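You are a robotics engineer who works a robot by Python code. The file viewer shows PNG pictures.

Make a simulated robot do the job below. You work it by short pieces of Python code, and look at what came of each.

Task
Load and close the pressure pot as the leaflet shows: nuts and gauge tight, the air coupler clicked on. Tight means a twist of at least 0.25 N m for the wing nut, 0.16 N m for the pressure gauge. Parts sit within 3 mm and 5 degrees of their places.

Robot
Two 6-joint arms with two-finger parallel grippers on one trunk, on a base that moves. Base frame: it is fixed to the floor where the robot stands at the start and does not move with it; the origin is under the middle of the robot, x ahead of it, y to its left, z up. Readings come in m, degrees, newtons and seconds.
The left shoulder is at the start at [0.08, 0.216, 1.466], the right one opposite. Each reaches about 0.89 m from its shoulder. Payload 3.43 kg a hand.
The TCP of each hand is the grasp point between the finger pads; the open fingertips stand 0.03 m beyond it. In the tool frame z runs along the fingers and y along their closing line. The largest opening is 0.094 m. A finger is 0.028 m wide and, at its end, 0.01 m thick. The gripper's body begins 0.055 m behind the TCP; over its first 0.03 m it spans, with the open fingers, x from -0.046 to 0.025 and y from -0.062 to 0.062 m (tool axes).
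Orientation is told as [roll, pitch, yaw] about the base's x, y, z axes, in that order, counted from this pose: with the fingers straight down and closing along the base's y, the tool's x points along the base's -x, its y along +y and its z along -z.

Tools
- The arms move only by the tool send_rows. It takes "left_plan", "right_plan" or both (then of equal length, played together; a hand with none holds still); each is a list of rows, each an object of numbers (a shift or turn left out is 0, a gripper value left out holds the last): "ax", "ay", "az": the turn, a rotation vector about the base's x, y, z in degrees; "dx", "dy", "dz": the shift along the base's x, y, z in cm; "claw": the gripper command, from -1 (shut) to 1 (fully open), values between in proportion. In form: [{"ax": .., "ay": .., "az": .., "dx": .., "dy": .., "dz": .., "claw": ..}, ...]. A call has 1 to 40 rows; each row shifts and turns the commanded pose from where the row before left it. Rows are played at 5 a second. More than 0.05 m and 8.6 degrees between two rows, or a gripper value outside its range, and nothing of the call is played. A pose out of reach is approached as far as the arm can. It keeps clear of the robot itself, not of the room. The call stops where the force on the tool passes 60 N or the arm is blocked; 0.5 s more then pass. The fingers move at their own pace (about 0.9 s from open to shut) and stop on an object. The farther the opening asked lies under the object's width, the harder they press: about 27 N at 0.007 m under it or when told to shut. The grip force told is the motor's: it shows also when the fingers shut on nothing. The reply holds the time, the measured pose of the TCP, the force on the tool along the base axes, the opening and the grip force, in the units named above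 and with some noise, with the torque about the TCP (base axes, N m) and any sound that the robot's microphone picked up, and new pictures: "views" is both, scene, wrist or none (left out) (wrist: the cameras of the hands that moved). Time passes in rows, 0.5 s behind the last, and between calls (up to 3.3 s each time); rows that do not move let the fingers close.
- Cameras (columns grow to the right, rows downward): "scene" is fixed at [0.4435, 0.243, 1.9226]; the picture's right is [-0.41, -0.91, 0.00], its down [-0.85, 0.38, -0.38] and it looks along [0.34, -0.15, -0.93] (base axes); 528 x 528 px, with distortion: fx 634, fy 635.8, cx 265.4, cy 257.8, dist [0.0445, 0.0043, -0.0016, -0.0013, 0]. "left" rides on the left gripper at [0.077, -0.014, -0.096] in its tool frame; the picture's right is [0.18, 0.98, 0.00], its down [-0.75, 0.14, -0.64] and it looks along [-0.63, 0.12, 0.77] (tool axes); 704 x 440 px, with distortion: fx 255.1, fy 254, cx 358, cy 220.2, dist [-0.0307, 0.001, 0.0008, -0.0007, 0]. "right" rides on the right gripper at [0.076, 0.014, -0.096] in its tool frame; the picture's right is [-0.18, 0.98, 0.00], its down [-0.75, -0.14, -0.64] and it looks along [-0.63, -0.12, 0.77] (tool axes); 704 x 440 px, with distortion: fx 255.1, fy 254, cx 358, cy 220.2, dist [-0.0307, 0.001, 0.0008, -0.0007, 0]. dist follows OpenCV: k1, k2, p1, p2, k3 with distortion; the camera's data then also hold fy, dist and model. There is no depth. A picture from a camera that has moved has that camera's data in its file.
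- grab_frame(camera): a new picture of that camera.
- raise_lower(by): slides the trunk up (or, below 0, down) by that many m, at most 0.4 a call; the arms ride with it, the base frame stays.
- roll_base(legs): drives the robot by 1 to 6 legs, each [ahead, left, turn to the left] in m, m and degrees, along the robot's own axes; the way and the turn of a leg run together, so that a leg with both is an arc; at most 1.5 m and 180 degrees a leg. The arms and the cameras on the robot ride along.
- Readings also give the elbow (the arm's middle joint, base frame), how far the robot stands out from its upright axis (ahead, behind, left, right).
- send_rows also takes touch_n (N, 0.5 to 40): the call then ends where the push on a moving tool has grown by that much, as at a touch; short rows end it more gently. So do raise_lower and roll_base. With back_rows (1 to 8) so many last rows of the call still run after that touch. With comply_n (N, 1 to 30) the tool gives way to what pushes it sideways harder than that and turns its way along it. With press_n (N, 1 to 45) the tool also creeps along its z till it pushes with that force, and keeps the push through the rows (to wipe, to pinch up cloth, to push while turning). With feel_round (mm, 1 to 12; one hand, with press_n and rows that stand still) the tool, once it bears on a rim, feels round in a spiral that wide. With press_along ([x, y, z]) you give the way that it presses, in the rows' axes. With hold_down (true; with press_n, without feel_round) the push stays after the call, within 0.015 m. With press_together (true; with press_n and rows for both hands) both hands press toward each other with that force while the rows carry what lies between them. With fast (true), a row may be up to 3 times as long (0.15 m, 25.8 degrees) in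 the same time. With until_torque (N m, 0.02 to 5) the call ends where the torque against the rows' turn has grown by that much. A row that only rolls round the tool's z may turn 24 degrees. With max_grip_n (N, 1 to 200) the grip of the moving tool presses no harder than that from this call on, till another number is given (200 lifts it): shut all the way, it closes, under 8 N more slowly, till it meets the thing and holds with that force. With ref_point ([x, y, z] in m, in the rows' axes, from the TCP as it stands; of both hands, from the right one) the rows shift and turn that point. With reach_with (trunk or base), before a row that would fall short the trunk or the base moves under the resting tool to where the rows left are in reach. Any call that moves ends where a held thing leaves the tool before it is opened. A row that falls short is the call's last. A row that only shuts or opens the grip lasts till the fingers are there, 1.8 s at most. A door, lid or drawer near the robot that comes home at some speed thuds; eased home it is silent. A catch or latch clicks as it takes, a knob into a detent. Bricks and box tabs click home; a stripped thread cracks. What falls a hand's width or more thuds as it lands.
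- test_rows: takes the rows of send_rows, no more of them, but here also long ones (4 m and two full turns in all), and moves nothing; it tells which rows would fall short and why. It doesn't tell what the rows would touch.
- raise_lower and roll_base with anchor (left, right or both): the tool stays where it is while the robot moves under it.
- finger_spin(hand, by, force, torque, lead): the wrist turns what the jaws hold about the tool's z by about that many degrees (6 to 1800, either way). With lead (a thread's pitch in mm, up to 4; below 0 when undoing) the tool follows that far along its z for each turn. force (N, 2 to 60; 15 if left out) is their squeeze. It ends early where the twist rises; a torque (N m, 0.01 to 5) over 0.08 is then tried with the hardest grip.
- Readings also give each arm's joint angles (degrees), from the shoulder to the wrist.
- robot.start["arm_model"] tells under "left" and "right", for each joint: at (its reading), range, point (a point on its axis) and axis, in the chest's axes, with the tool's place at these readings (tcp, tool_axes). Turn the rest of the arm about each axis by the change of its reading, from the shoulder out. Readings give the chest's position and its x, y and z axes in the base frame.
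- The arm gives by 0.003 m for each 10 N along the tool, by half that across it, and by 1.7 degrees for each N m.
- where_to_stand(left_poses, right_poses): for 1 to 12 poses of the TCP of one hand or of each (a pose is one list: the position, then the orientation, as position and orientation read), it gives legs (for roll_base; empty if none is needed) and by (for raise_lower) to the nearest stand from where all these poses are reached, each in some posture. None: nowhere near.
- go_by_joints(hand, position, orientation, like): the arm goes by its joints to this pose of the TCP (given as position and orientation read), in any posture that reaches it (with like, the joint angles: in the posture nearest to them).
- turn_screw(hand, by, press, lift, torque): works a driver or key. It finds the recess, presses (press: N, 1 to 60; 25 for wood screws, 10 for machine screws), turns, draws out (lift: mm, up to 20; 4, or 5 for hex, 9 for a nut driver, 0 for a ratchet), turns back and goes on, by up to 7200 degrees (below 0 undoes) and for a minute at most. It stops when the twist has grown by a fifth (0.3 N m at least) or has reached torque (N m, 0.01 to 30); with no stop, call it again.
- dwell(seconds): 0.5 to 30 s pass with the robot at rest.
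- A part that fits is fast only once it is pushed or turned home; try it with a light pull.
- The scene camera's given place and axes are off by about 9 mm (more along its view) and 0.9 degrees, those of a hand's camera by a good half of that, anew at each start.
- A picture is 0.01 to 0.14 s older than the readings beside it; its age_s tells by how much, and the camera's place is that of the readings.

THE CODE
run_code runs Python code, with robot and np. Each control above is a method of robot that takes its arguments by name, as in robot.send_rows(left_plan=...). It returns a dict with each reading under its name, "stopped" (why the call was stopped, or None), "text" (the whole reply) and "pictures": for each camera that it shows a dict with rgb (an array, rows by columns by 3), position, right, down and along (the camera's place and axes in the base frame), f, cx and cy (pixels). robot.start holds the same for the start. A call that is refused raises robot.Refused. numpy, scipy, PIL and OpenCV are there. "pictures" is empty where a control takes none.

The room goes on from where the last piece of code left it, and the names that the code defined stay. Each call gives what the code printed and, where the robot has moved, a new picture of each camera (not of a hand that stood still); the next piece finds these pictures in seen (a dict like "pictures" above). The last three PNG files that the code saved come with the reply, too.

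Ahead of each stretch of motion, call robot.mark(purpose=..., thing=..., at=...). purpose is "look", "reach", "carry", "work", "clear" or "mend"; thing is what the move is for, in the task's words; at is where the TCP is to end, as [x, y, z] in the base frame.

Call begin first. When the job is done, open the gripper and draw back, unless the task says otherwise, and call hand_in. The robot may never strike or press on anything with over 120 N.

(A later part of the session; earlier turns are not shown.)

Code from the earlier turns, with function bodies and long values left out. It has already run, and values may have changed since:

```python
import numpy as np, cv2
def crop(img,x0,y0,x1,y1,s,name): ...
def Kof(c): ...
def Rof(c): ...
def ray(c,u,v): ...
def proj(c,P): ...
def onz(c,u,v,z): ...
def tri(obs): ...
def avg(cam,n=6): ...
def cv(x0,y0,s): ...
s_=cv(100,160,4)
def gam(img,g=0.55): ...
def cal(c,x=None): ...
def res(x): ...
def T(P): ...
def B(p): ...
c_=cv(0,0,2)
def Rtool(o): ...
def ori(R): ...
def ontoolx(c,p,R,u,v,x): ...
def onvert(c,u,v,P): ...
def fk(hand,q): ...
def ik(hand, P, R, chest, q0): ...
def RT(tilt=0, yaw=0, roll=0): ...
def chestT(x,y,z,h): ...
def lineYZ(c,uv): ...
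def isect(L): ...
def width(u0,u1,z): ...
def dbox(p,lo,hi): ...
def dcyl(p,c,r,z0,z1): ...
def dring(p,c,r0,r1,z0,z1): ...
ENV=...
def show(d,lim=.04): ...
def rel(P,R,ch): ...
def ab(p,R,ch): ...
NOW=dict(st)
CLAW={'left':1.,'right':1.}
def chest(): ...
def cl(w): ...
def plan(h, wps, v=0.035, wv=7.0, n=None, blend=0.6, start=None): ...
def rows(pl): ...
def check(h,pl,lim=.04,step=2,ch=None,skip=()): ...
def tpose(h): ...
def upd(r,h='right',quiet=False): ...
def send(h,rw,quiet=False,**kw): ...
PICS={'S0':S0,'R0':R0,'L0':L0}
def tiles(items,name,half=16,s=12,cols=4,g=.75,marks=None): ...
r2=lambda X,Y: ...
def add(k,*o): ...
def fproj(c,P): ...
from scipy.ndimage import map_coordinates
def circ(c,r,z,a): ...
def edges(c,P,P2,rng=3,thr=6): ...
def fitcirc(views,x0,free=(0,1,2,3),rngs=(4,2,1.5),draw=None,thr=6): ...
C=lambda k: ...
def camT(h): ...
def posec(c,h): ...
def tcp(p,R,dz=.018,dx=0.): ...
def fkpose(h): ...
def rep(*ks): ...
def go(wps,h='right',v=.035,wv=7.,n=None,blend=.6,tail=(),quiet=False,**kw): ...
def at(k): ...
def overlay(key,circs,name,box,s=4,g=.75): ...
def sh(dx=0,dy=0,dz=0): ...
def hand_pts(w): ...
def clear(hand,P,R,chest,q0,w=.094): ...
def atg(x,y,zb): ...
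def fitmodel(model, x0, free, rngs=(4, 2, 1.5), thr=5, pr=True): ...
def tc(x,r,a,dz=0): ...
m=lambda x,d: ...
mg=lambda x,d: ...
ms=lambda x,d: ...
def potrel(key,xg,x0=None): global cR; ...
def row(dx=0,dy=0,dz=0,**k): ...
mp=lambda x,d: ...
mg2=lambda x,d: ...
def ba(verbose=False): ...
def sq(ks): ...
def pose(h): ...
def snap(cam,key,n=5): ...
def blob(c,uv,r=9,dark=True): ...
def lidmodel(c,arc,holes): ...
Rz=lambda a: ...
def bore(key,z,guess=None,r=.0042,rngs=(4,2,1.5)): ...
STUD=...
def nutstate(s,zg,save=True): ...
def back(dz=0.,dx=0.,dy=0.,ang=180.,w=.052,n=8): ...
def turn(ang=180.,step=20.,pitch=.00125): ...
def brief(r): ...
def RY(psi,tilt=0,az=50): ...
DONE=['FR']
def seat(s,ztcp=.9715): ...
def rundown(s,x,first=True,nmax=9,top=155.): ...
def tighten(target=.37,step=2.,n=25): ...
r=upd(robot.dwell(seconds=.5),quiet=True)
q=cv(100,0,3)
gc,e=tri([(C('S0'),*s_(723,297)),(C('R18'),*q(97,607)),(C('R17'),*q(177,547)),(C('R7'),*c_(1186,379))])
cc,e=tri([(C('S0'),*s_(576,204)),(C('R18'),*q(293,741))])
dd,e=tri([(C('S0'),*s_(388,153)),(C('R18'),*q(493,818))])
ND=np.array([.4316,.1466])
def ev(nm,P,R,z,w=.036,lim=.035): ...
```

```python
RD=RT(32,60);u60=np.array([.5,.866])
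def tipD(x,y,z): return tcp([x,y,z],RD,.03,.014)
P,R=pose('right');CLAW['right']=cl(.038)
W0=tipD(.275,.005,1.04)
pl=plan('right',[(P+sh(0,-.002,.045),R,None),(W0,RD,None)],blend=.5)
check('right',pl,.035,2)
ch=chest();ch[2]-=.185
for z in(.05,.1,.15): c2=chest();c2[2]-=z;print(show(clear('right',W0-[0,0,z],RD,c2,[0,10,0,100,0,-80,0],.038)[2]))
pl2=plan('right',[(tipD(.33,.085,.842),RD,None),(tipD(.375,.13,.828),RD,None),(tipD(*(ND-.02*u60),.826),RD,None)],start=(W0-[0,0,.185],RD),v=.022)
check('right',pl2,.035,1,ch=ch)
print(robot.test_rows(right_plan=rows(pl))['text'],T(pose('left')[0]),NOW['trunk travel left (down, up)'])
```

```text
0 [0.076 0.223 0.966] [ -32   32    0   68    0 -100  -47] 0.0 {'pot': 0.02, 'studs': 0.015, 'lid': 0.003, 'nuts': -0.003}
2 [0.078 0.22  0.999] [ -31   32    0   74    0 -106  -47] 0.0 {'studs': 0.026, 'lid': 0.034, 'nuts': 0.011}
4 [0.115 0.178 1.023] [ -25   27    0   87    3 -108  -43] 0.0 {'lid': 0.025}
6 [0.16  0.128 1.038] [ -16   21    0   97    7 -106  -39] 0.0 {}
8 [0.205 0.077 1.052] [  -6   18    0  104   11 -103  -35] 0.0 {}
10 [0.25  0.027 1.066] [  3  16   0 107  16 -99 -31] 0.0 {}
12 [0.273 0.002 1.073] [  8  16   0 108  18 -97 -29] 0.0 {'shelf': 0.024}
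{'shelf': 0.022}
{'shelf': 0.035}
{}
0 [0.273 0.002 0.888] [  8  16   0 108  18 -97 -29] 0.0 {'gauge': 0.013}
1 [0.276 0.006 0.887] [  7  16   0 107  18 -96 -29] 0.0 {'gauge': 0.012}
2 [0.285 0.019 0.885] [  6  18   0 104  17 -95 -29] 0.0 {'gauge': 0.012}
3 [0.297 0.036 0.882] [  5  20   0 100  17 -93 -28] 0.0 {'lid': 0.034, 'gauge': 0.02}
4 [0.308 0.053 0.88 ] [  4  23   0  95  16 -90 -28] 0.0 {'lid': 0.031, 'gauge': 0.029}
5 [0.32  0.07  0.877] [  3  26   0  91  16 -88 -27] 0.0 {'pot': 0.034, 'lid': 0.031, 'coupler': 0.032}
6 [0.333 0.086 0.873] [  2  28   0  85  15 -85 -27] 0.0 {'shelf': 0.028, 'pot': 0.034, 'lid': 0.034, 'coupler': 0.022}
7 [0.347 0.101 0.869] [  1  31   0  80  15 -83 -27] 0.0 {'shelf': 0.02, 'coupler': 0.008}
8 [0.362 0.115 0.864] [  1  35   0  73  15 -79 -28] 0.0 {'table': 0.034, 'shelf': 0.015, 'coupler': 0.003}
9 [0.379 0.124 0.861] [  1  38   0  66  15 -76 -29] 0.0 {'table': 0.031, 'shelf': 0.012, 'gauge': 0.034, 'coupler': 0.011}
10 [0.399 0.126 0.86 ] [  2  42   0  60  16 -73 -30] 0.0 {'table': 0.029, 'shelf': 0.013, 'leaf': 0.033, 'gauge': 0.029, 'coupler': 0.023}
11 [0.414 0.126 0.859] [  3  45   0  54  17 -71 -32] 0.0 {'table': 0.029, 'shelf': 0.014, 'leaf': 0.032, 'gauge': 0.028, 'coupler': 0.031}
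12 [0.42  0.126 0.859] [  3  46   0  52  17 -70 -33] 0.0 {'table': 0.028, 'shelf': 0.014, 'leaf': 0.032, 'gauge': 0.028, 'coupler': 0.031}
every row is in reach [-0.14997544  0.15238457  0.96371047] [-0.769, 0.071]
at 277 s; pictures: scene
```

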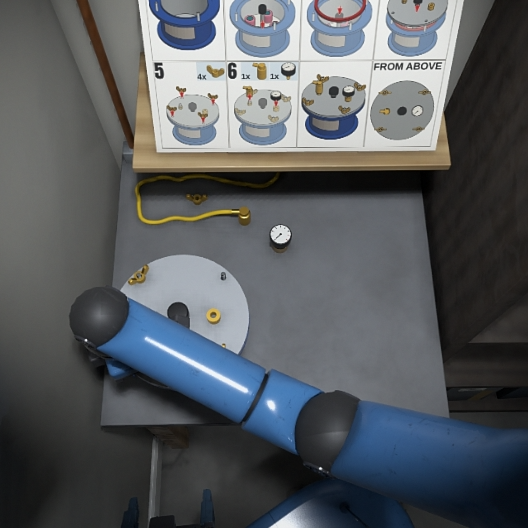

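```python
W0=tipD(.268,.012,1.045)
pl=plan('right',[(P+sh(0,-.002,.045),R,None),(W0,RD,None)],blend=.5)
robot.mark(purpose='clear',thing='wing nut',at=(P+sh(dz=.04)).tolist());send('right',[dict(claw=cl(.038))],quiet=True)
robot.mark(purpose='reach',thing='wing nut',at=tipD(*ND,.8).tolist());r=send('right',rows(pl))
if not r['stopped']:
    r=upd(robot.raise_lower(by=-.185));print(NOW['chest position'],NOW['right_joint angles'])
    snap('right','R33');snap('scene','S33')
    crop(gam(PICS['R33']['rgb']),150,40,560,300,3,'a.png')
    pl2=plan('right',[(tipD(.325,.098,.843),RD,None),(tipD(.375,.145,.828),RD,None),(tipD(*(ND-.018*u60),.826),RD,None)],v=.022)
    check('right',pl2,.03,1)
```

```text
t 280.6 stop: None [0.2666 0.0083 1.0775] [  0.7 -31.9  59.3] F [-0.6, 0.2, -0.9] M [-0.02, -0.02, -0.01] w 0.0378 0.2 {"right joints allow a turn about the tool's z of": [200.0, -140.0]}
t 283.4 stop: None [0.2667 0.007  0.8928] [  0.5 -31.8  59.4] F [-0.1, -0.3, -0.1] M [-0.06, 0.01, 0.0] w 0.0378 0.0 {}
[0.2118, 0.1797, 1.2524] [6.7, 15.8, 0.0, 109.3, 17.8, -97.8, -27.4]
0 [0.267 0.007 0.893] [  7  16   0 109  18 -98 -27] 0.0 {'gauge': 0.023}
1 [0.269 0.011 0.892] [  6  16   0 108  18 -97 -27] 0.0 {'gauge': 0.021}
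2 [0.278 0.024 0.889] [  5  18   0 105  17 -96 -27] 0.0 {'gauge': 0.021}
3 [0.289 0.041 0.886] [  4  20   0 101  16 -94 -26] 0.0 {'lid': 0.027, 'gauge': 0.028}
4 [0.299 0.058 0.883] [  3  23   0  97  16 -91 -26] 0.0 {'pot': 0.03, 'lid': 0.023}
5 [0.31  0.075 0.88 ] [  2  25   0  93  15 -89 -26] 0.0 {'pot': 0.024, 'lid': 0.021}
6 [0.322 0.091 0.876] [  1  28   0  88  15 -87 -26] 0.0 {'pot': 0.022, 'lid': 0.022}
7 [0.336 0.106 0.872] [  0  30   0  82  14 -84 -26] 0.0 {'shelf': 0.026, 'pot': 0.026, 'lid': 0.026, 'coupler': 0.02}
8 [0.35  0.12  0.868] [  0  33   0  76  14 -81 -26] 0.0 {'shelf': 0.019, 'coupler': 0.011}
9 [0.365 0.132 0.864] [ -1  37   0  70  14 -78 -27] 0.0 {'shelf': 0.014, 'coupler': 0.018}
10 [0.382 0.137 0.861] [  0  40   0  63  15 -75 -28] 0.0 {'shelf': 0.012, 'coupler': 0.021}
11 [0.401 0.133 0.86 ] [  1  43   0  58  16 -72 -30] 0.0 {'table': 0.029, 'shelf': 0.013, 'coupler': 0.028}
12 [0.416 0.129 0.859] [  2  45   0  53  16 -71 -32] 0.0 {'table': 0.029, 'shelf': 0.014, 'gauge': 0.029}
13 [0.421 0.128 0.859] [  3  46   0  51  17 -70 -32] 0.0 {'table': 0.028, 'shelf': 0.014, 'gauge': 0.029}
at 283 s; pictures: scene, right, left, a.png
```

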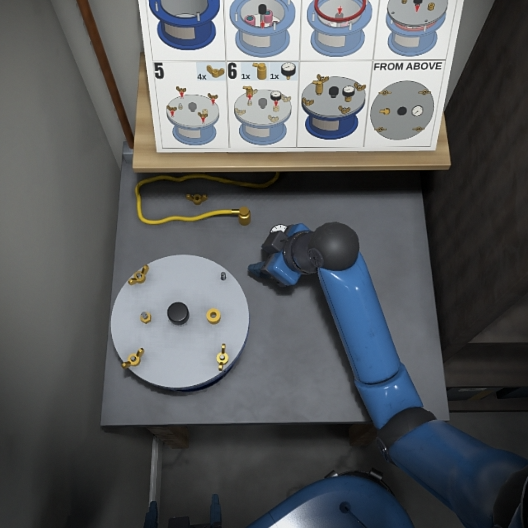

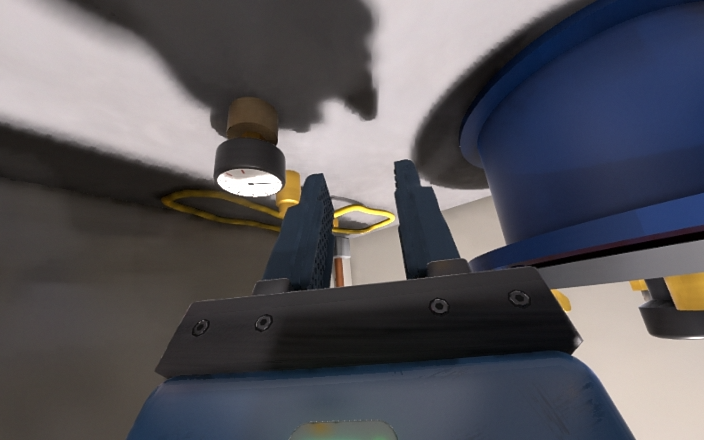

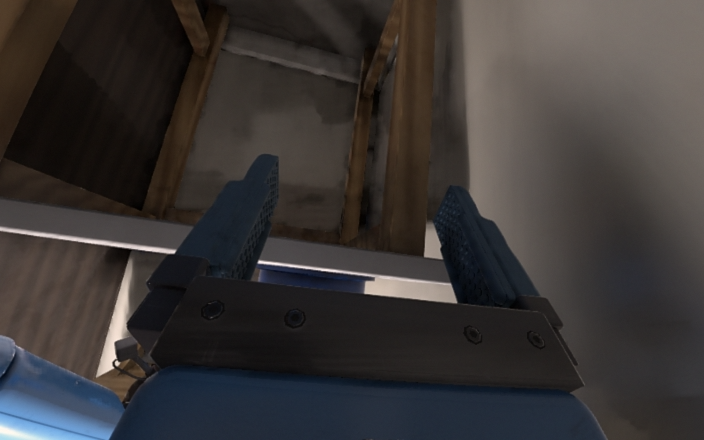

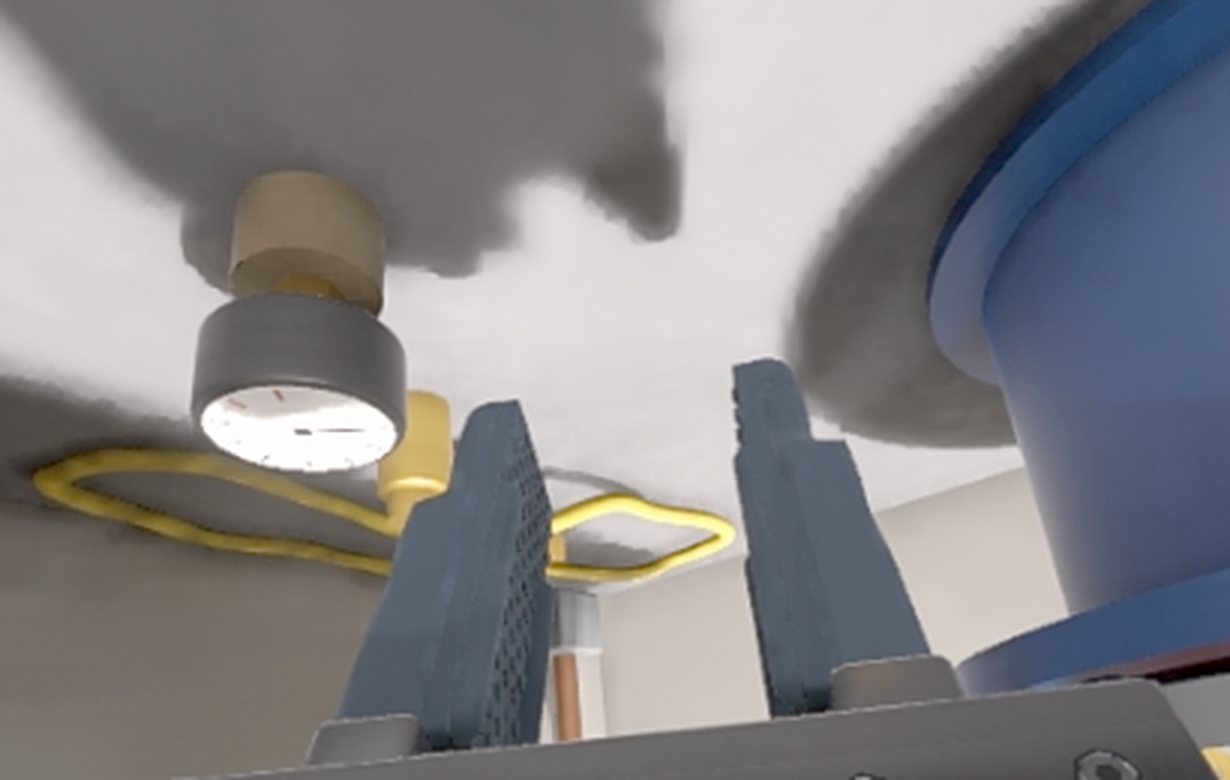

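```python
sq_=cv(100,150,5);HOSE=[]
for p in[(660,306),(620,308),(580,315),(540,326),(500,340),(460,346),(420,344),(380,341),(340,347),(300,358)]:
    out=[]
    for k in('R10','R7','R33','R18'):
        c=C(k);zs=np.arange(.80,.836,.001);uv=fproj(c,np.array([onz(C('S29'),*sq_(*p),z) for z in zs]))
        im=c['rgb'].astype(float);y=map_coordinates((im[:,:,0]+im[:,:,1])/2-im[:,:,2],[uv[:,1],uv[:,0]],order=1);m=y>85
        out.append((round(zs[m].min(),3),round(zs[m].max(),3)) if m.any() else None)
    z=np.median([np.mean(o) for o in out if o] or [.803]);HOSE.append(T(onz(C('S29'),*sq_(*p),z)));print(HOSE[-1].round(3),[tuple(map(float,o)) if o else None for o in out])
```

```text
[0.392 0.076 0.831] [(0.827, 0.835), (0.832, 0.835), (0.8, 0.809), (0.828, 0.835)]
[0.39  0.091 0.833] [(0.831, 0.835), (0.831, 0.835), None, (0.828, 0.835)]
[0.388 0.107 0.832] [(0.83, 0.834), (0.83, 0.834), None, (0.824, 0.835)]
[0.387 0.123 0.824] [(0.822, 0.835), (0.822, 0.825), (0.821, 0.827), None]
[0.381 0.138 0.824] [(0.814, 0.834), (0.813, 0.835), (0.813, 0.819), None]
[0.381 0.154 0.819] [(0.808, 0.83), (0.807, 0.831), (0.806, 0.813), None]
[0.385 0.17  0.812] [(0.802, 0.823), (0.802, 0.827), (0.8, 0.81), None]
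[0.387 0.186 0.812] [(0.8, 0.808), (0.8, 0.823), (0.8, 0.834), None]
[0.386 0.202 0.809] [(0.8, 0.806), (0.8, 0.819), (0.8, 0.828), None]
[0.382 0.217 0.808] [None, (0.8, 0.808), (0.8, 0.822), None]
at 283 s; pictures: none, as the robot has not moved
```

```python
HP=np.array([[.39,.076,.831],[.39,.091,.832],[.388,.107,.831],[.387,.123,.824],[.385,.138,.816],[.385,.154,.81],[.387,.17,.805],[.389,.2,.803],[.386,.24,.803]]);HP=np.vstack([np.linspace(a,b,5) for a,b in zip(HP[:-1],HP[1:])])
ENV['hose']=lambda p:np.linalg.norm(p[:,None]-HP[None],axis=2).min(1)-.004
pl2=plan('right',[(tipD(.322,.105,.845),RD,None),(tipD(.362,.162,.829),RD,None),(tipD(*(ND-.012*u60),.828),RD,None)],v=.022)
check('right',pl2,.025,1)
t=robot.test_rows(right_plan=rows(pl2))['text'];print(t)
if 'every row' in t:
    r=send('right',rows(pl2));print(NOW['chest position'])
    snap('right','R34');n=bore('R34',.81,ND)
    overlay('R34',[n],'a.png',(250,80,470,260),6,g=.6)
```

```text
0 [0.267 0.007 0.893] [  7  16   0 109  18 -98 -27] 0.0 {'gauge': 0.023}
1 [0.269 0.012 0.892] [  6  16   0 108  18 -97 -27] 0.0 {'gauge': 0.022}
2 [0.277 0.025 0.89 ] [  5  18   0 106  17 -96 -27] 0.0 {'gauge': 0.023}
3 [0.287 0.043 0.887] [  4  20   0 102  16 -94 -26] 0.0 {}
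4 [0.297 0.061 0.884] [  2  23   0  97  16 -92 -26] 0.0 {'lid': 0.02}
5 [0.307 0.079 0.881] [  1  25   0  93  15 -89 -25] 0.0 {'pot': 0.019, 'lid': 0.017}
6 [0.318 0.097 0.878] [  0  27   0  88  14 -87 -25] 0.0 {'pot': 0.016, 'lid': 0.015}
7 [0.329 0.114 0.874] [ -1  30   0  83  14 -84 -25] 0.0 {'pot': 0.016, 'lid': 0.016}
8 [0.34 0.13 0.87] [ -2  33   0  77  14 -81 -25] 0.0 {'shelf': 0.024, 'pot': 0.02, 'lid': 0.018, 'hose': 0.02}
9 [0.352 0.146 0.865] [ -2  36   0  71  13 -78 -25] 0.0 {'shelf': 0.019, 'lid': 0.024, 'hose': 0.014}
10 [0.367 0.153 0.862] [ -2  39   0  65  14 -75 -26] 0.0 {'shelf': 0.014, 'hose': 0.013}
11 [0.385 0.148 0.861] [ -1  42   0  60  15 -73 -28] 0.0 {'shelf': 0.012, 'hose': 0.02}
12 [0.404 0.141 0.861] [  1  44   0  55  16 -71 -30] 0.0 {'shelf': 0.012, 'hose': 0.015}
13 [0.419 0.135 0.861] [  2  47   0  51  16 -70 -32] 0.0 {'shelf': 0.012, 'hose': 0.018}
14 [0.424 0.133 0.861] [  2  48   0  49  17 -69 -32] 0.0 {'shelf': 0.012, 'hose': 0.02}
every row is in reach
t 286.6 stop: None [0.4238 0.1331 0.86  ] [  0.2 -32.   59.6] F [0.6, 0.0, 0.0] M [0.0, 0.0, 0.0] w 0.0378 0.0 {"right joints allow a turn about the tool's z of": [200.0, -140.0]}
[0.2121, 0.1797, 1.2524]
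[0.4309 0.1482 0.0041 0.81  ] n 24 med 0.1
in tool [12.37  1.34 51.22]
at 287 s; pictures: scene, right, a.png
```

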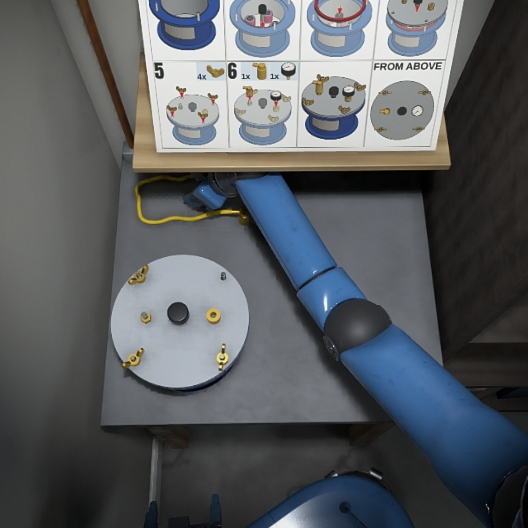

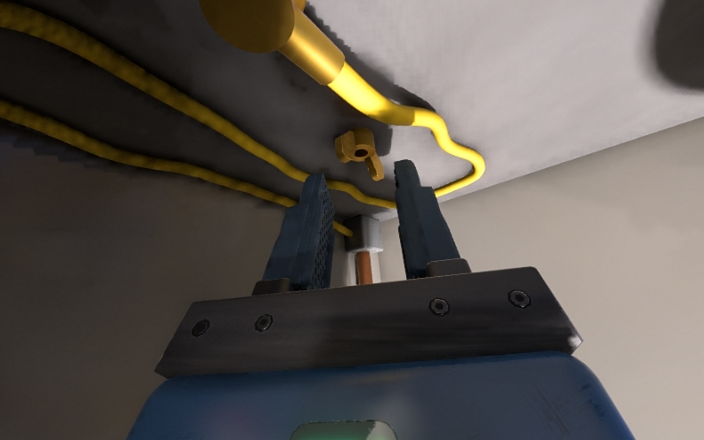

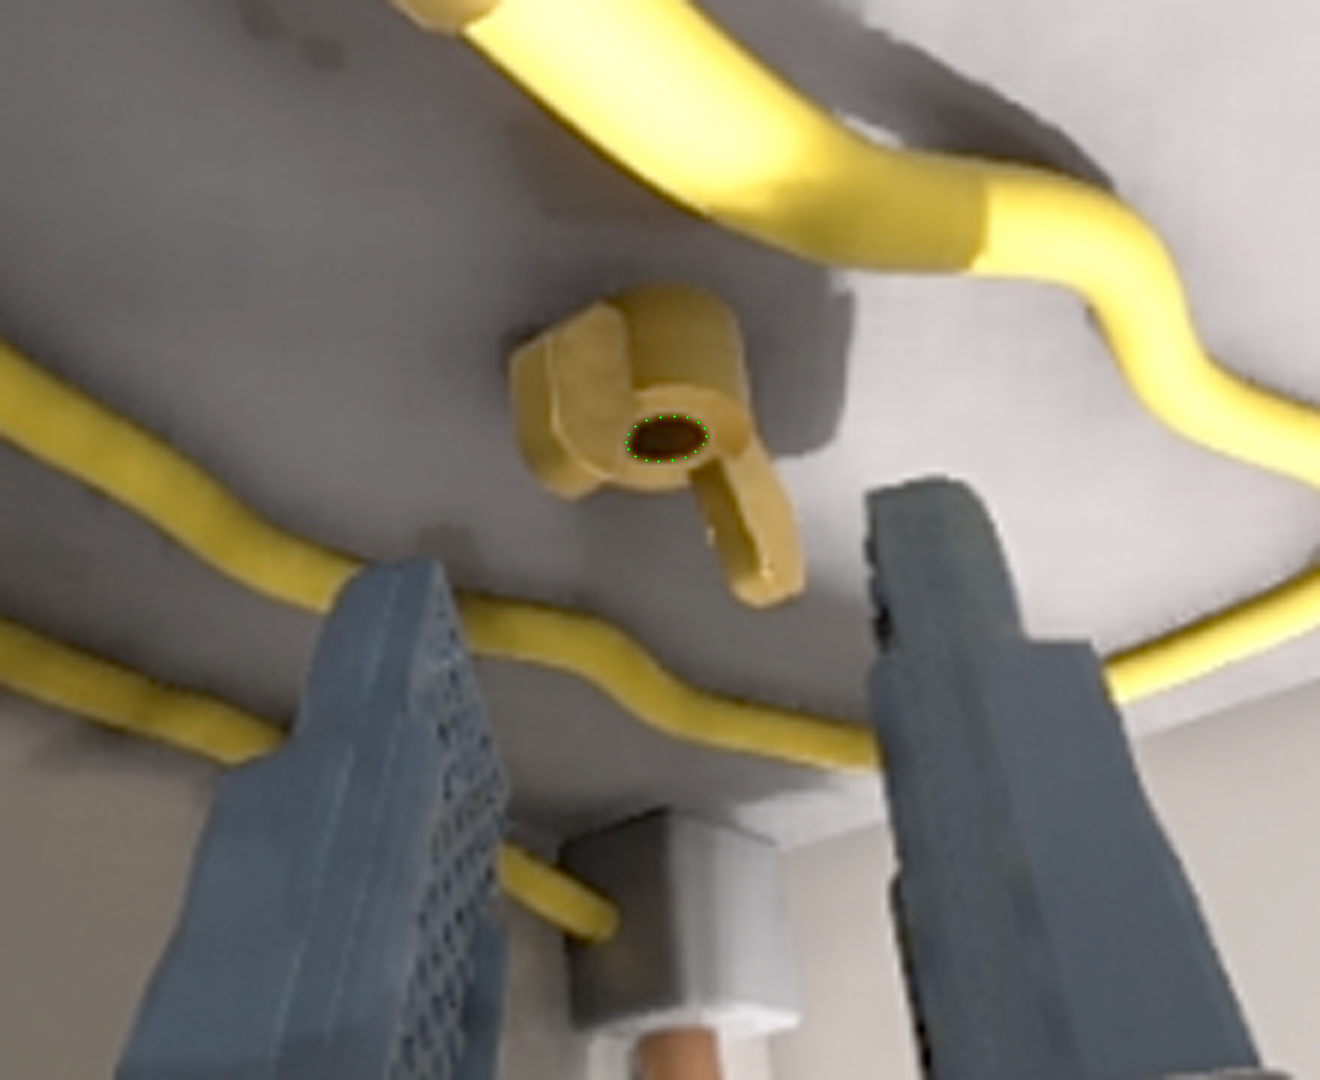

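```python
ND2=np.array([.4306,.1477]);RD2=RT(32,70);u70=np.array([.342,.94])
PD=tcp([*(ND2-.003*u70),.8003],RD2,.03,.014)
pl=plan('right',[(PD,RD2,.033)],v=.008,wv=3);check('right',pl,.025,2)
r=send('right',rows(pl))
if not r['stopped']: send('right',[dict(claw=-1)])
snap('right','R35');n=bore('R35',.81,ND2)
overlay('R35',[n,[n[0],n[1],.009,.81],[n[0],n[1],.009,.799]],'a.png',(290,120,440,240),8,g=.6)
```

```text
0 [0.424 0.133 0.86 ] [  2  47   0  49  17 -69 -32] 0.0 {'shelf': 0.013, 'hose': 0.02}
2 [0.425 0.135 0.853] [  3  49   0  45  18 -67 -36] 0.0 {'table': 0.023, 'shelf': 0.02, 'hose': 0.017}
4 [0.427 0.139 0.84 ] [  3  52   0  36  22 -64 -44] 0.0 {'table': 0.009, 'gauge': 0.018, 'hose': 0.014}
6 [0.428 0.141 0.833] [  3  55   0  29  24 -61 -48] 0.0 {'table': 0.003, 'gauge': 0.016, 'coupler': 0.02, 'hose': 0.011}
t 288.1 stop: None [0.4282 0.1412 0.833 ] [ -0.2 -32.2  70. ] F [0.3, -0.2, 1.0] M [-0.02, -0.03, -0.01] w 0.0329 0.0 {"right joints allow a turn about the tool's z of": [220.0, -120.0]}
t 288.8 stop: None [0.4282 0.1416 0.8334] [ -0.1 -32.2  70. ] F [-1.2, -0.1, 0.6] M [0.0, 0.03, -0.02] w 0.0161 27.2 {'left_mean force': [-0.05, 0.13, -0.16], 'right_mean force': [-0.1, -0.2, 1.09], "right joints allow a turn about the tool's z of": [220.0, -120.0]}
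[0.4315 0.1495 0.0041 0.81  ] n 17 med 0.08
in tool [ 5.2  -0.36 24.36]
at 289 s; pictures: scene, right, a.png
```

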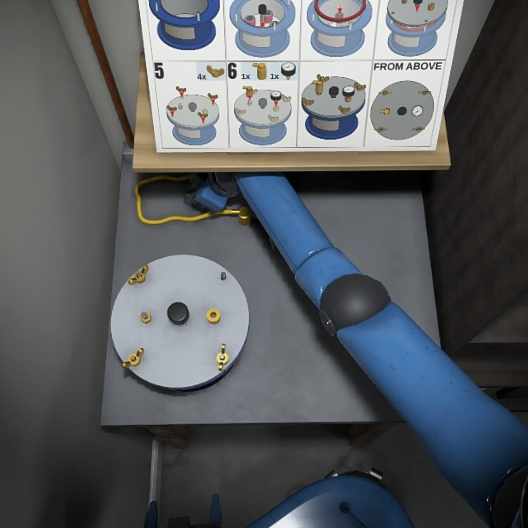

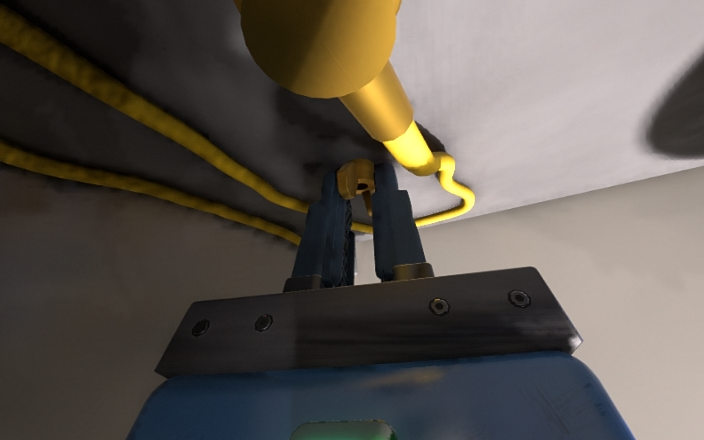

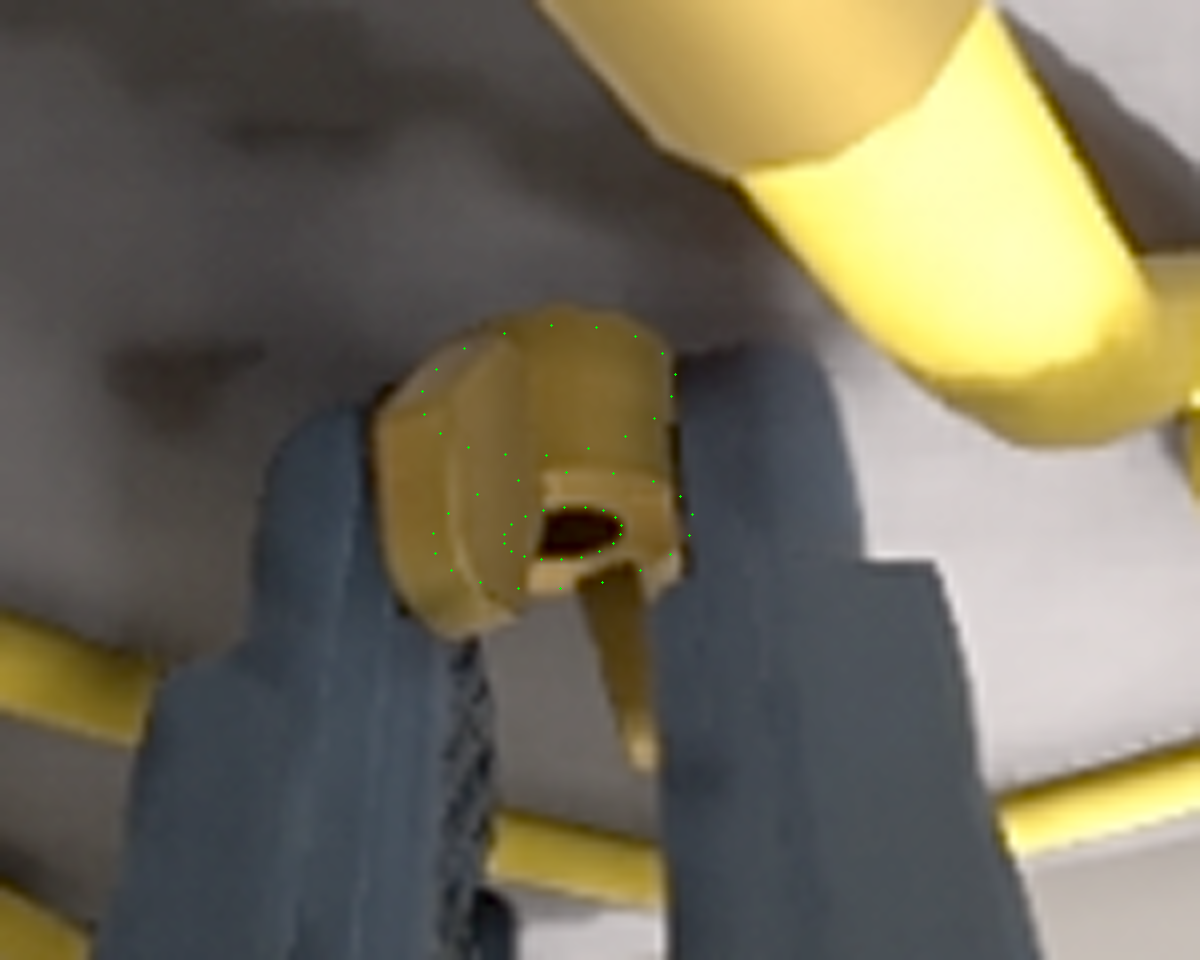

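```python
Pg,Rg=pose('right');NT=Rg.T@(B([.4311,.1486,.798])-Pg);print(NT)
def atn(x,y,z,yaw): R=Rz(yaw-70)@Rg;return B([x,y,z])-R@NT,R
s=STUD['BR']
pl=plan('right',[(*atn(.423,.146,.827,66),None),(*atn(.362,.16,.828,60),None),(*atn(.322,.105,.843,60),None),(*atn(.277,.033,.85,60),None)],v=.02,blend=.4)
check('right',pl,.025,2)
for z in(.04,.08,.11,.145): c2=chest();c2[2]+=z;print(show(clear('right',pl[0][-1]+[0,0,z],pl[1][-1].as_matrix(),c2,[0,10,0,100,0,-80,0],.016)[2]))
robot.mark(purpose='carry',thing='wing nut',at=atn(*s,.94,60)[0].tolist())
r=send('right',rows(pl))
```

```text
[ 0.01239109 -0.00028229  0.03401035]
0 [0.428 0.142 0.833] [  3  55   0  29  24 -61 -48] 0.0 {'table': 0.003, 'gauge': 0.016, 'coupler': 0.02, 'hose': 0.022}
2 [0.423 0.14  0.851] [  3  50   0  42  21 -67 -42] 0.0 {'table': 0.021, 'shelf': 0.022}
4 [0.393 0.145 0.863] [  0  43   0  57  17 -73 -33] 0.0 {'shelf': 0.011, 'hose': 0.016}
6 [0.358 0.15  0.864] [ -2  37   0  69  13 -77 -25] 0.0 {'shelf': 0.017, 'hose': 0.023}
8 [0.335 0.122 0.872] [ -1  31   0  80  14 -82 -25] 0.0 {'pot': 0.018, 'lid': 0.017}
10 [0.313 0.091 0.879] [  0  26   0  90  14 -87 -25] 0.0 {'pot': 0.015, 'lid': 0.015}
12 [0.293 0.059 0.882] [  2  22   0  98  15 -91 -26] 0.0 {'lid': 0.017}
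14 [0.275 0.031 0.885] [  4  18   0 105  16 -94 -27] 0.0 {}
15 [0.273 0.027 0.885] [  5  17   0 106  17 -95 -27] 0.0 {}
{}
{'shelf': 0.037}
{'shelf': 0.029}
{'shelf': 0.022}
t 292.1 stop: None [0.2721 0.0265 0.8846] [ -0.4 -32.2  60.6] F [0.0, 0.2, -0.3] M [-0.02, -0.03, 0.03] w 0.0161 27.4 {"right joints allow a turn about the tool's z of": [200.0, -140.0]}
at 292 s; pictures: scene, right
```

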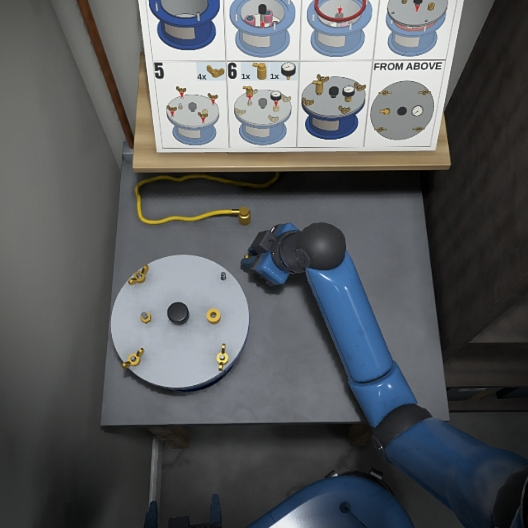

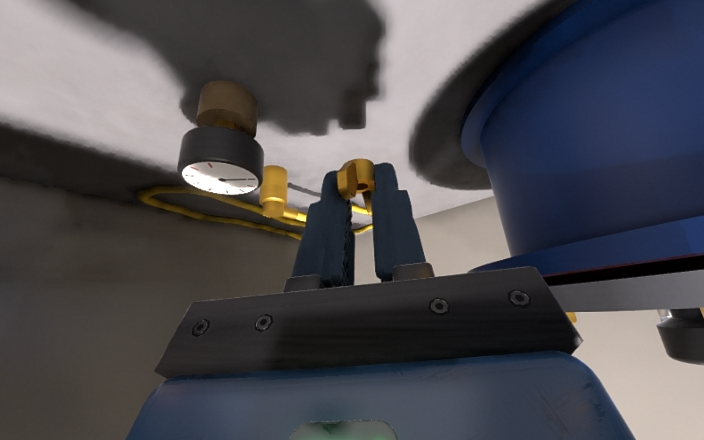

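```python
snap('right','R36');snap('scene','S36')
r=upd(robot.raise_lower(by=.18))
if not r['stopped']:
    pl=plan('right',[(*atn(*s,.975,60),None),(*atn(*s,.9575,60),None)],v=.022);check('right',pl,.025,2)
    send('right',rows(pl))
    snap('right','R37');snap('scene','S37');snap('left','L37')
    P,R=pose('right');nb=T(P+R@NT);print(nb)
    cs=[[*s,.0046,.934],[*s,.0033,.952],[nb[0],nb[1],.009,nb[2]],[nb[0],nb[1],.0042,nb[2]+.012]]
    overlay('R37',cs,'a.png',(290,110,440,230),8,g=.6);overlay('S37',cs,'b.png',(195,245,255,305),14);overlay('L37',cs,'c.png',(250,215,320,285),12)
```

```text
t 294.9 stop: None [0.2728 0.0267 1.0651] [ -0.5 -32.2  60.6] F [0.5, 0.2, -0.8] M [0.02, -0.02, -0.01] w 0.0161 26.9 {}
0 [0.273 0.027 1.065] [  5  17   0 106  17 -95 -27] 0.0 {}
2 [0.261 0.037 1.054] [  3  15   0 106  16 -93 -26] 0.0 {}
4 [0.237 0.057 1.033] [ -1  13   0 106  14 -89 -23] 0.0 {}
6 [0.216 0.074 1.009] [ -5  10   0 105  12 -85 -21] 0.0 {}
8 [0.212 0.077 0.993] [ -6   9   0 103  12 -82 -21] 0.0 {'studs': 0.011}
t 296.9 stop: None [0.2116 0.0772 0.9922] [ -0.  -32.2  59.8] F [-0.8, 0.9, 0.5] M [0.01, 0.0, 0.03] w 0.0161 26.7 {"right joints allow a turn about the tool's z of": [190.0, -150.0]}
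[0.21566661 0.08367534 0.95683948]
at 297 s; pictures: scene, right, left, a.png, b.png, c.png
```

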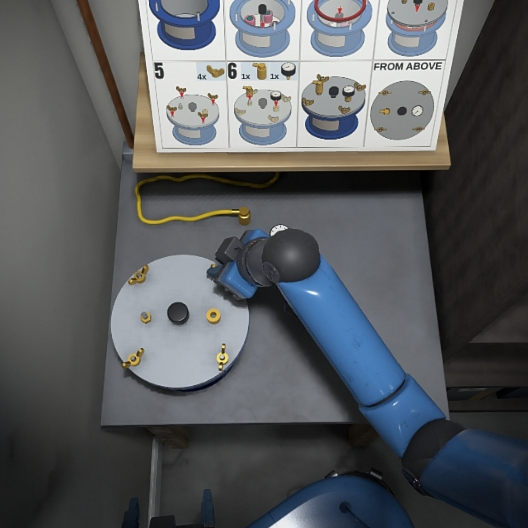

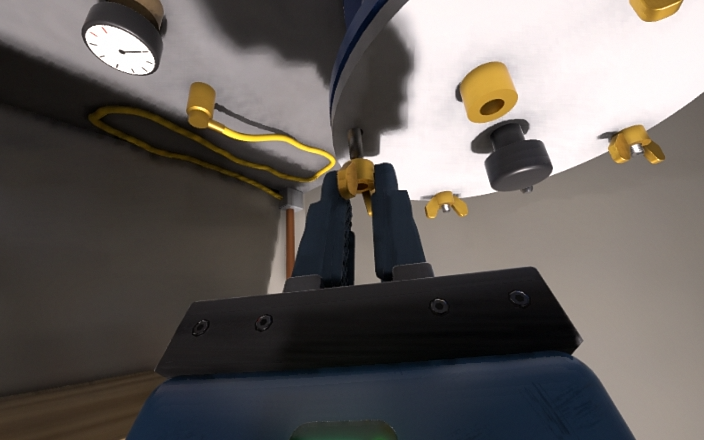

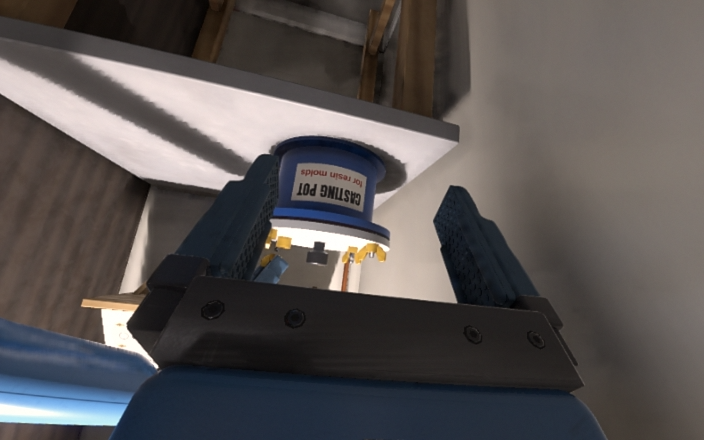

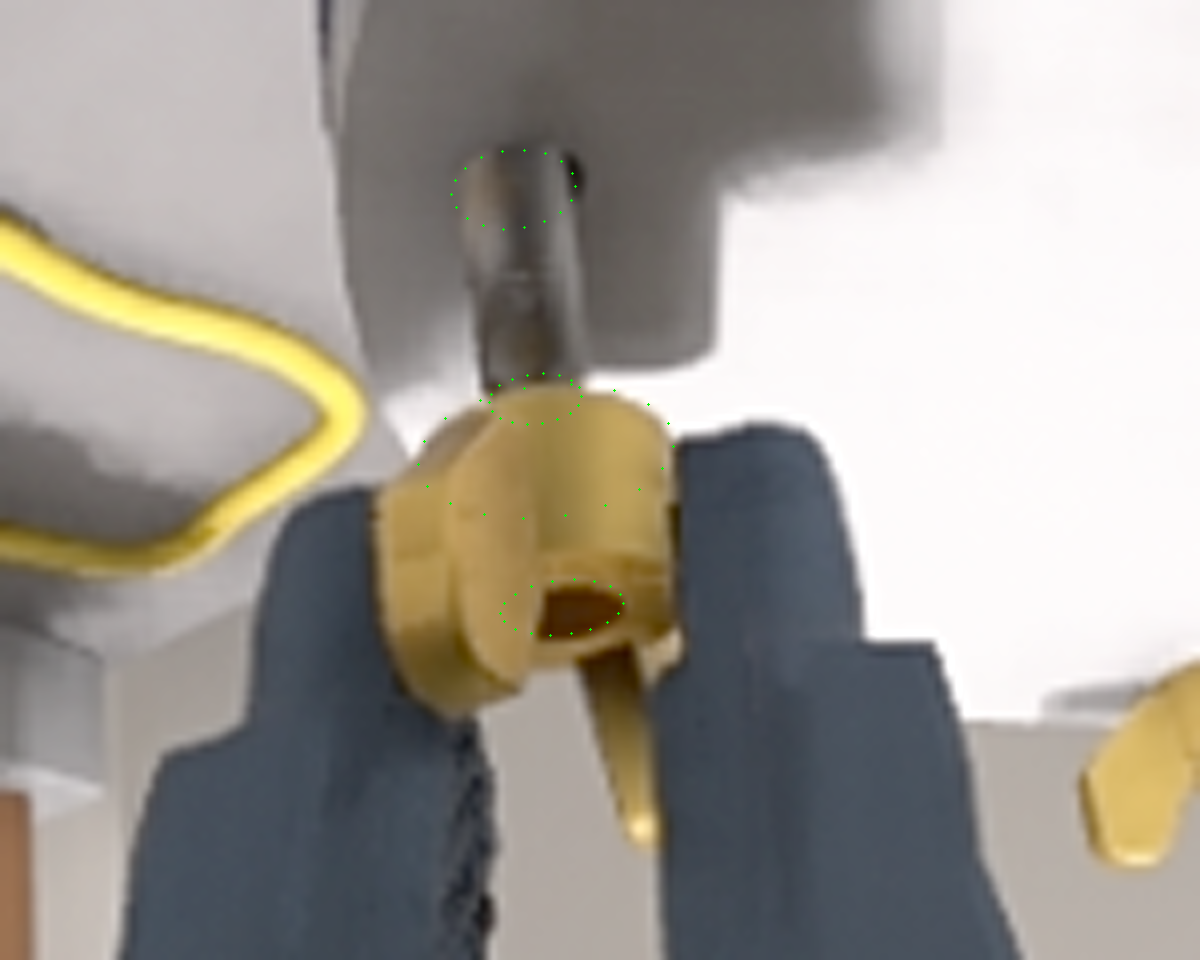

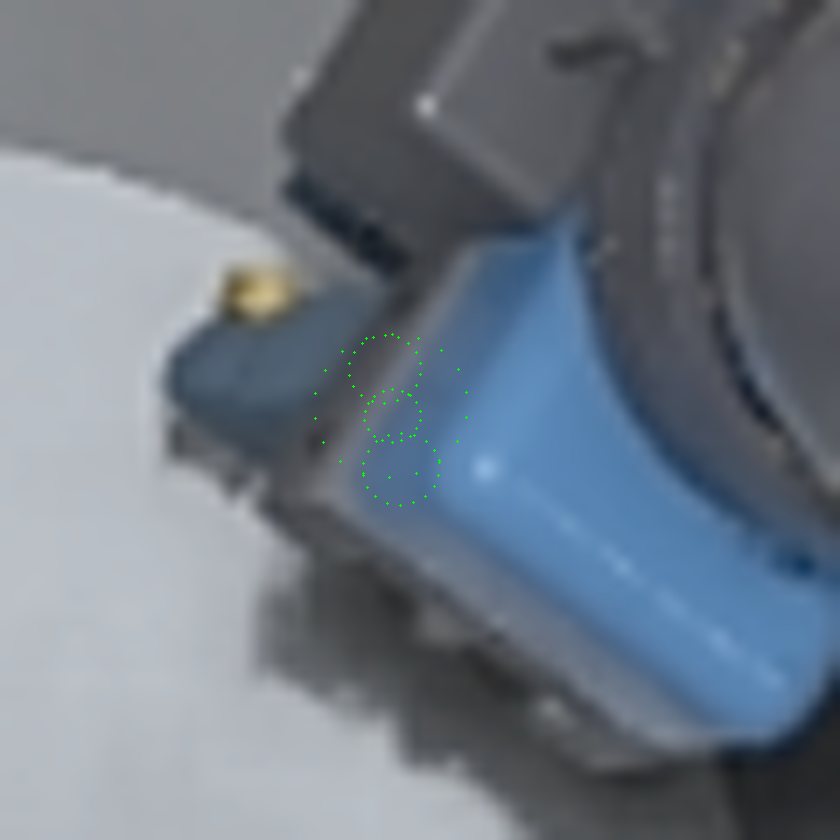

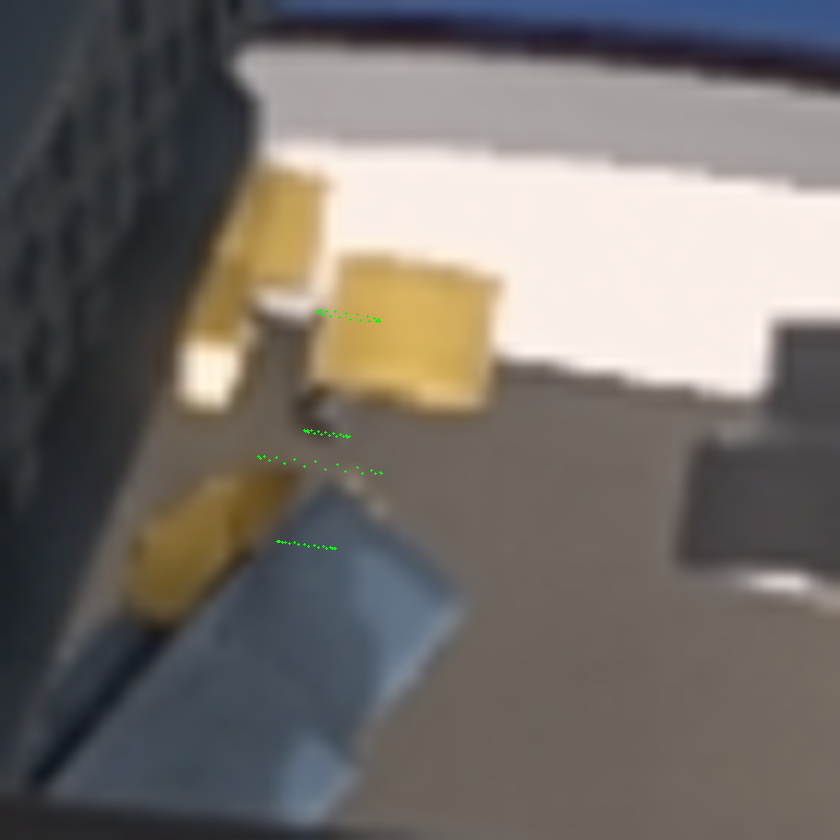

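```python
r=send('right',[row(.0003,.0002,-.002)]+[row(dz=-.002)]*8,touch_n=4,quiet=True);brief(r)
P,R=pose('right');nb=T(P+R@NT);print(nb)
snap('right','R38');snap('left','L38')
cs=[[*s,.0046,.934],[*s,.0033,.952],[nb[0],nb[1],.009,nb[2]],[nb[0],nb[1],.0042,nb[2]+.012]]
overlay('R38',cs,'a.png',(290,110,440,230),8,g=.6)
```

```text
t 298.6 [0.2124 0.078  0.9872] [  0.  -32.2  59.7] F [0.6, -0.5, 0.8] M [-0.02, -0.02, 0.01] w 0.0161 26.8 | stopped in row 6 (right hand): the force on the tool changed by as much as was asked; the commanded pose now lies on the row's line, as far along as the tool got []
[0.21653531 0.08444615 0.95182295]
at 299 s; pictures: scene, right, a.png
```

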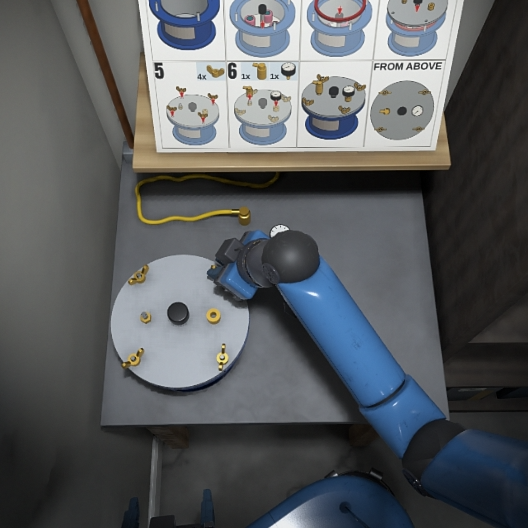

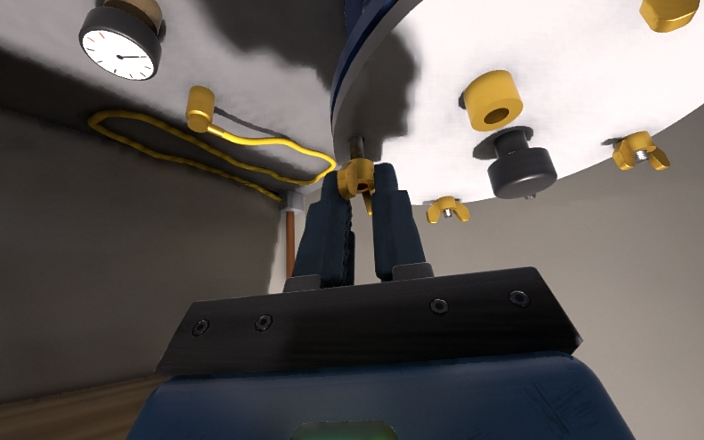

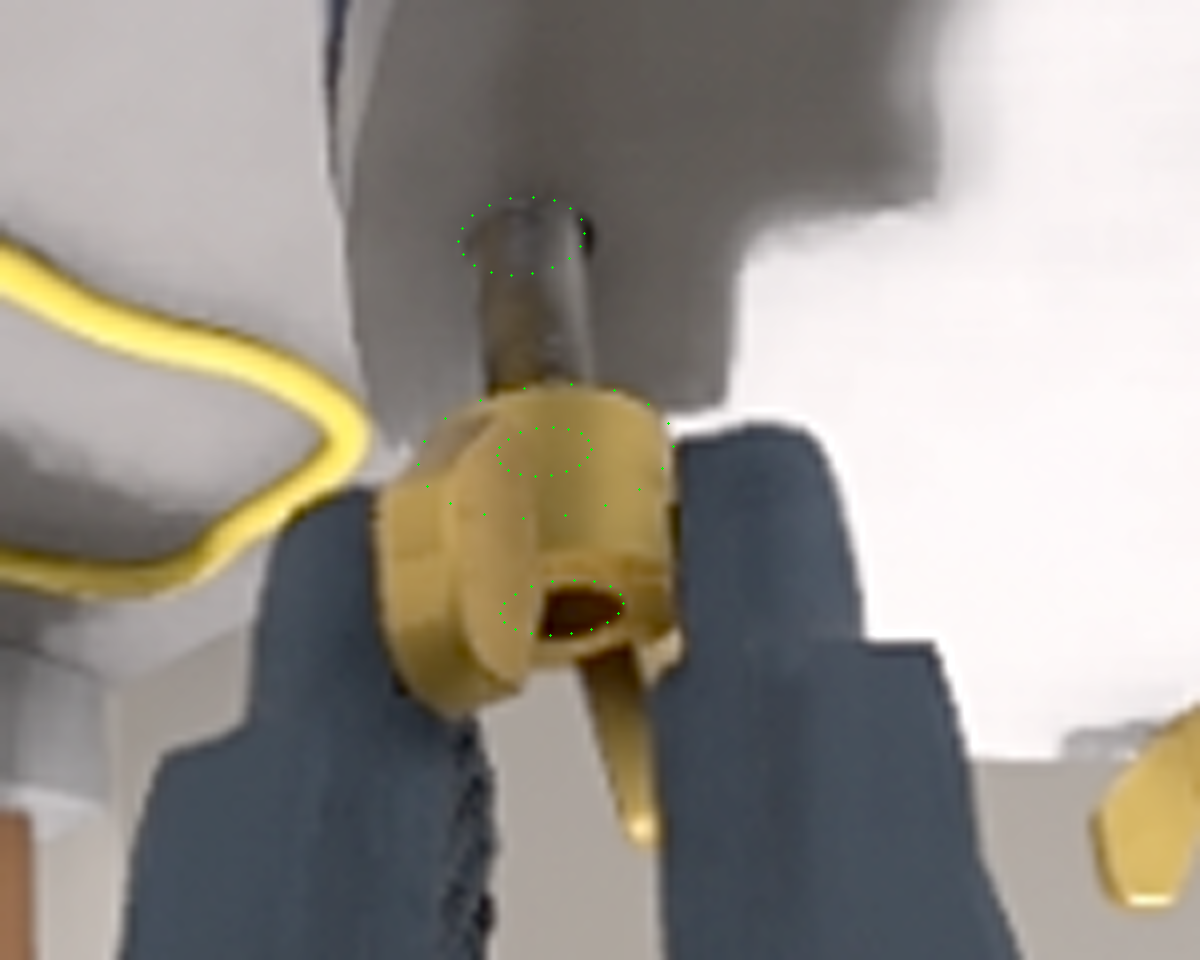

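```python
robot.mark(purpose='work',thing='wing nut',at=atn(*s,.939,60)[0].tolist())
r=send('right',[dict()]*3,press_n=4,press_along=[0,0,-1],feel_round=2,quiet=True);brief(r);print(r['text'][-420:])
P,R=pose('right');nb=T(P+R@NT);print(nb)
snap('right','R39')
cs=[[*s,.0046,.934],[*s,.0033,.952],[nb[0],nb[1],.009,nb[2]],[nb[0],nb[1],.0042,nb[2]+.012]]
overlay('R39',cs,'a.png',(290,110,440,230),8,g=.6)
```

```text
t 303.8 [0.2138 0.0796 0.9724] [  0.1 -31.8  59.8] F [0.3, 0.4, 0.8] M [-0.02, 0.0, -0.02] w 0.0161 27.0 | stopped in row 3 (right hand): it sank and bears again, or is held from two sides; the commanded pose is now the measured one []
he first touch: [0.0017, 0.0012, -0.0141]
trunk travel left (down, up): [-0.764, 0.076]
robot x, y, heading: [0.217, 0.181, 9.5]
stands out: [0.613, 0.404, 0.354, 0.342]
chest position: [0.2116, 0.1802, 1.4318]
chest axes: [[0.9865, 0.1637, -0.0001], [-0.1637, 0.9865, 0.0], [0.0001, 0.0, 1.0]]
stopped in row 3 (right hand): it sank and bears again, or is held from two sides; the commanded pose is now the measured one
[0.21768934 0.08590557 0.93695971]
at 304 s; pictures: scene, right, a.png
```

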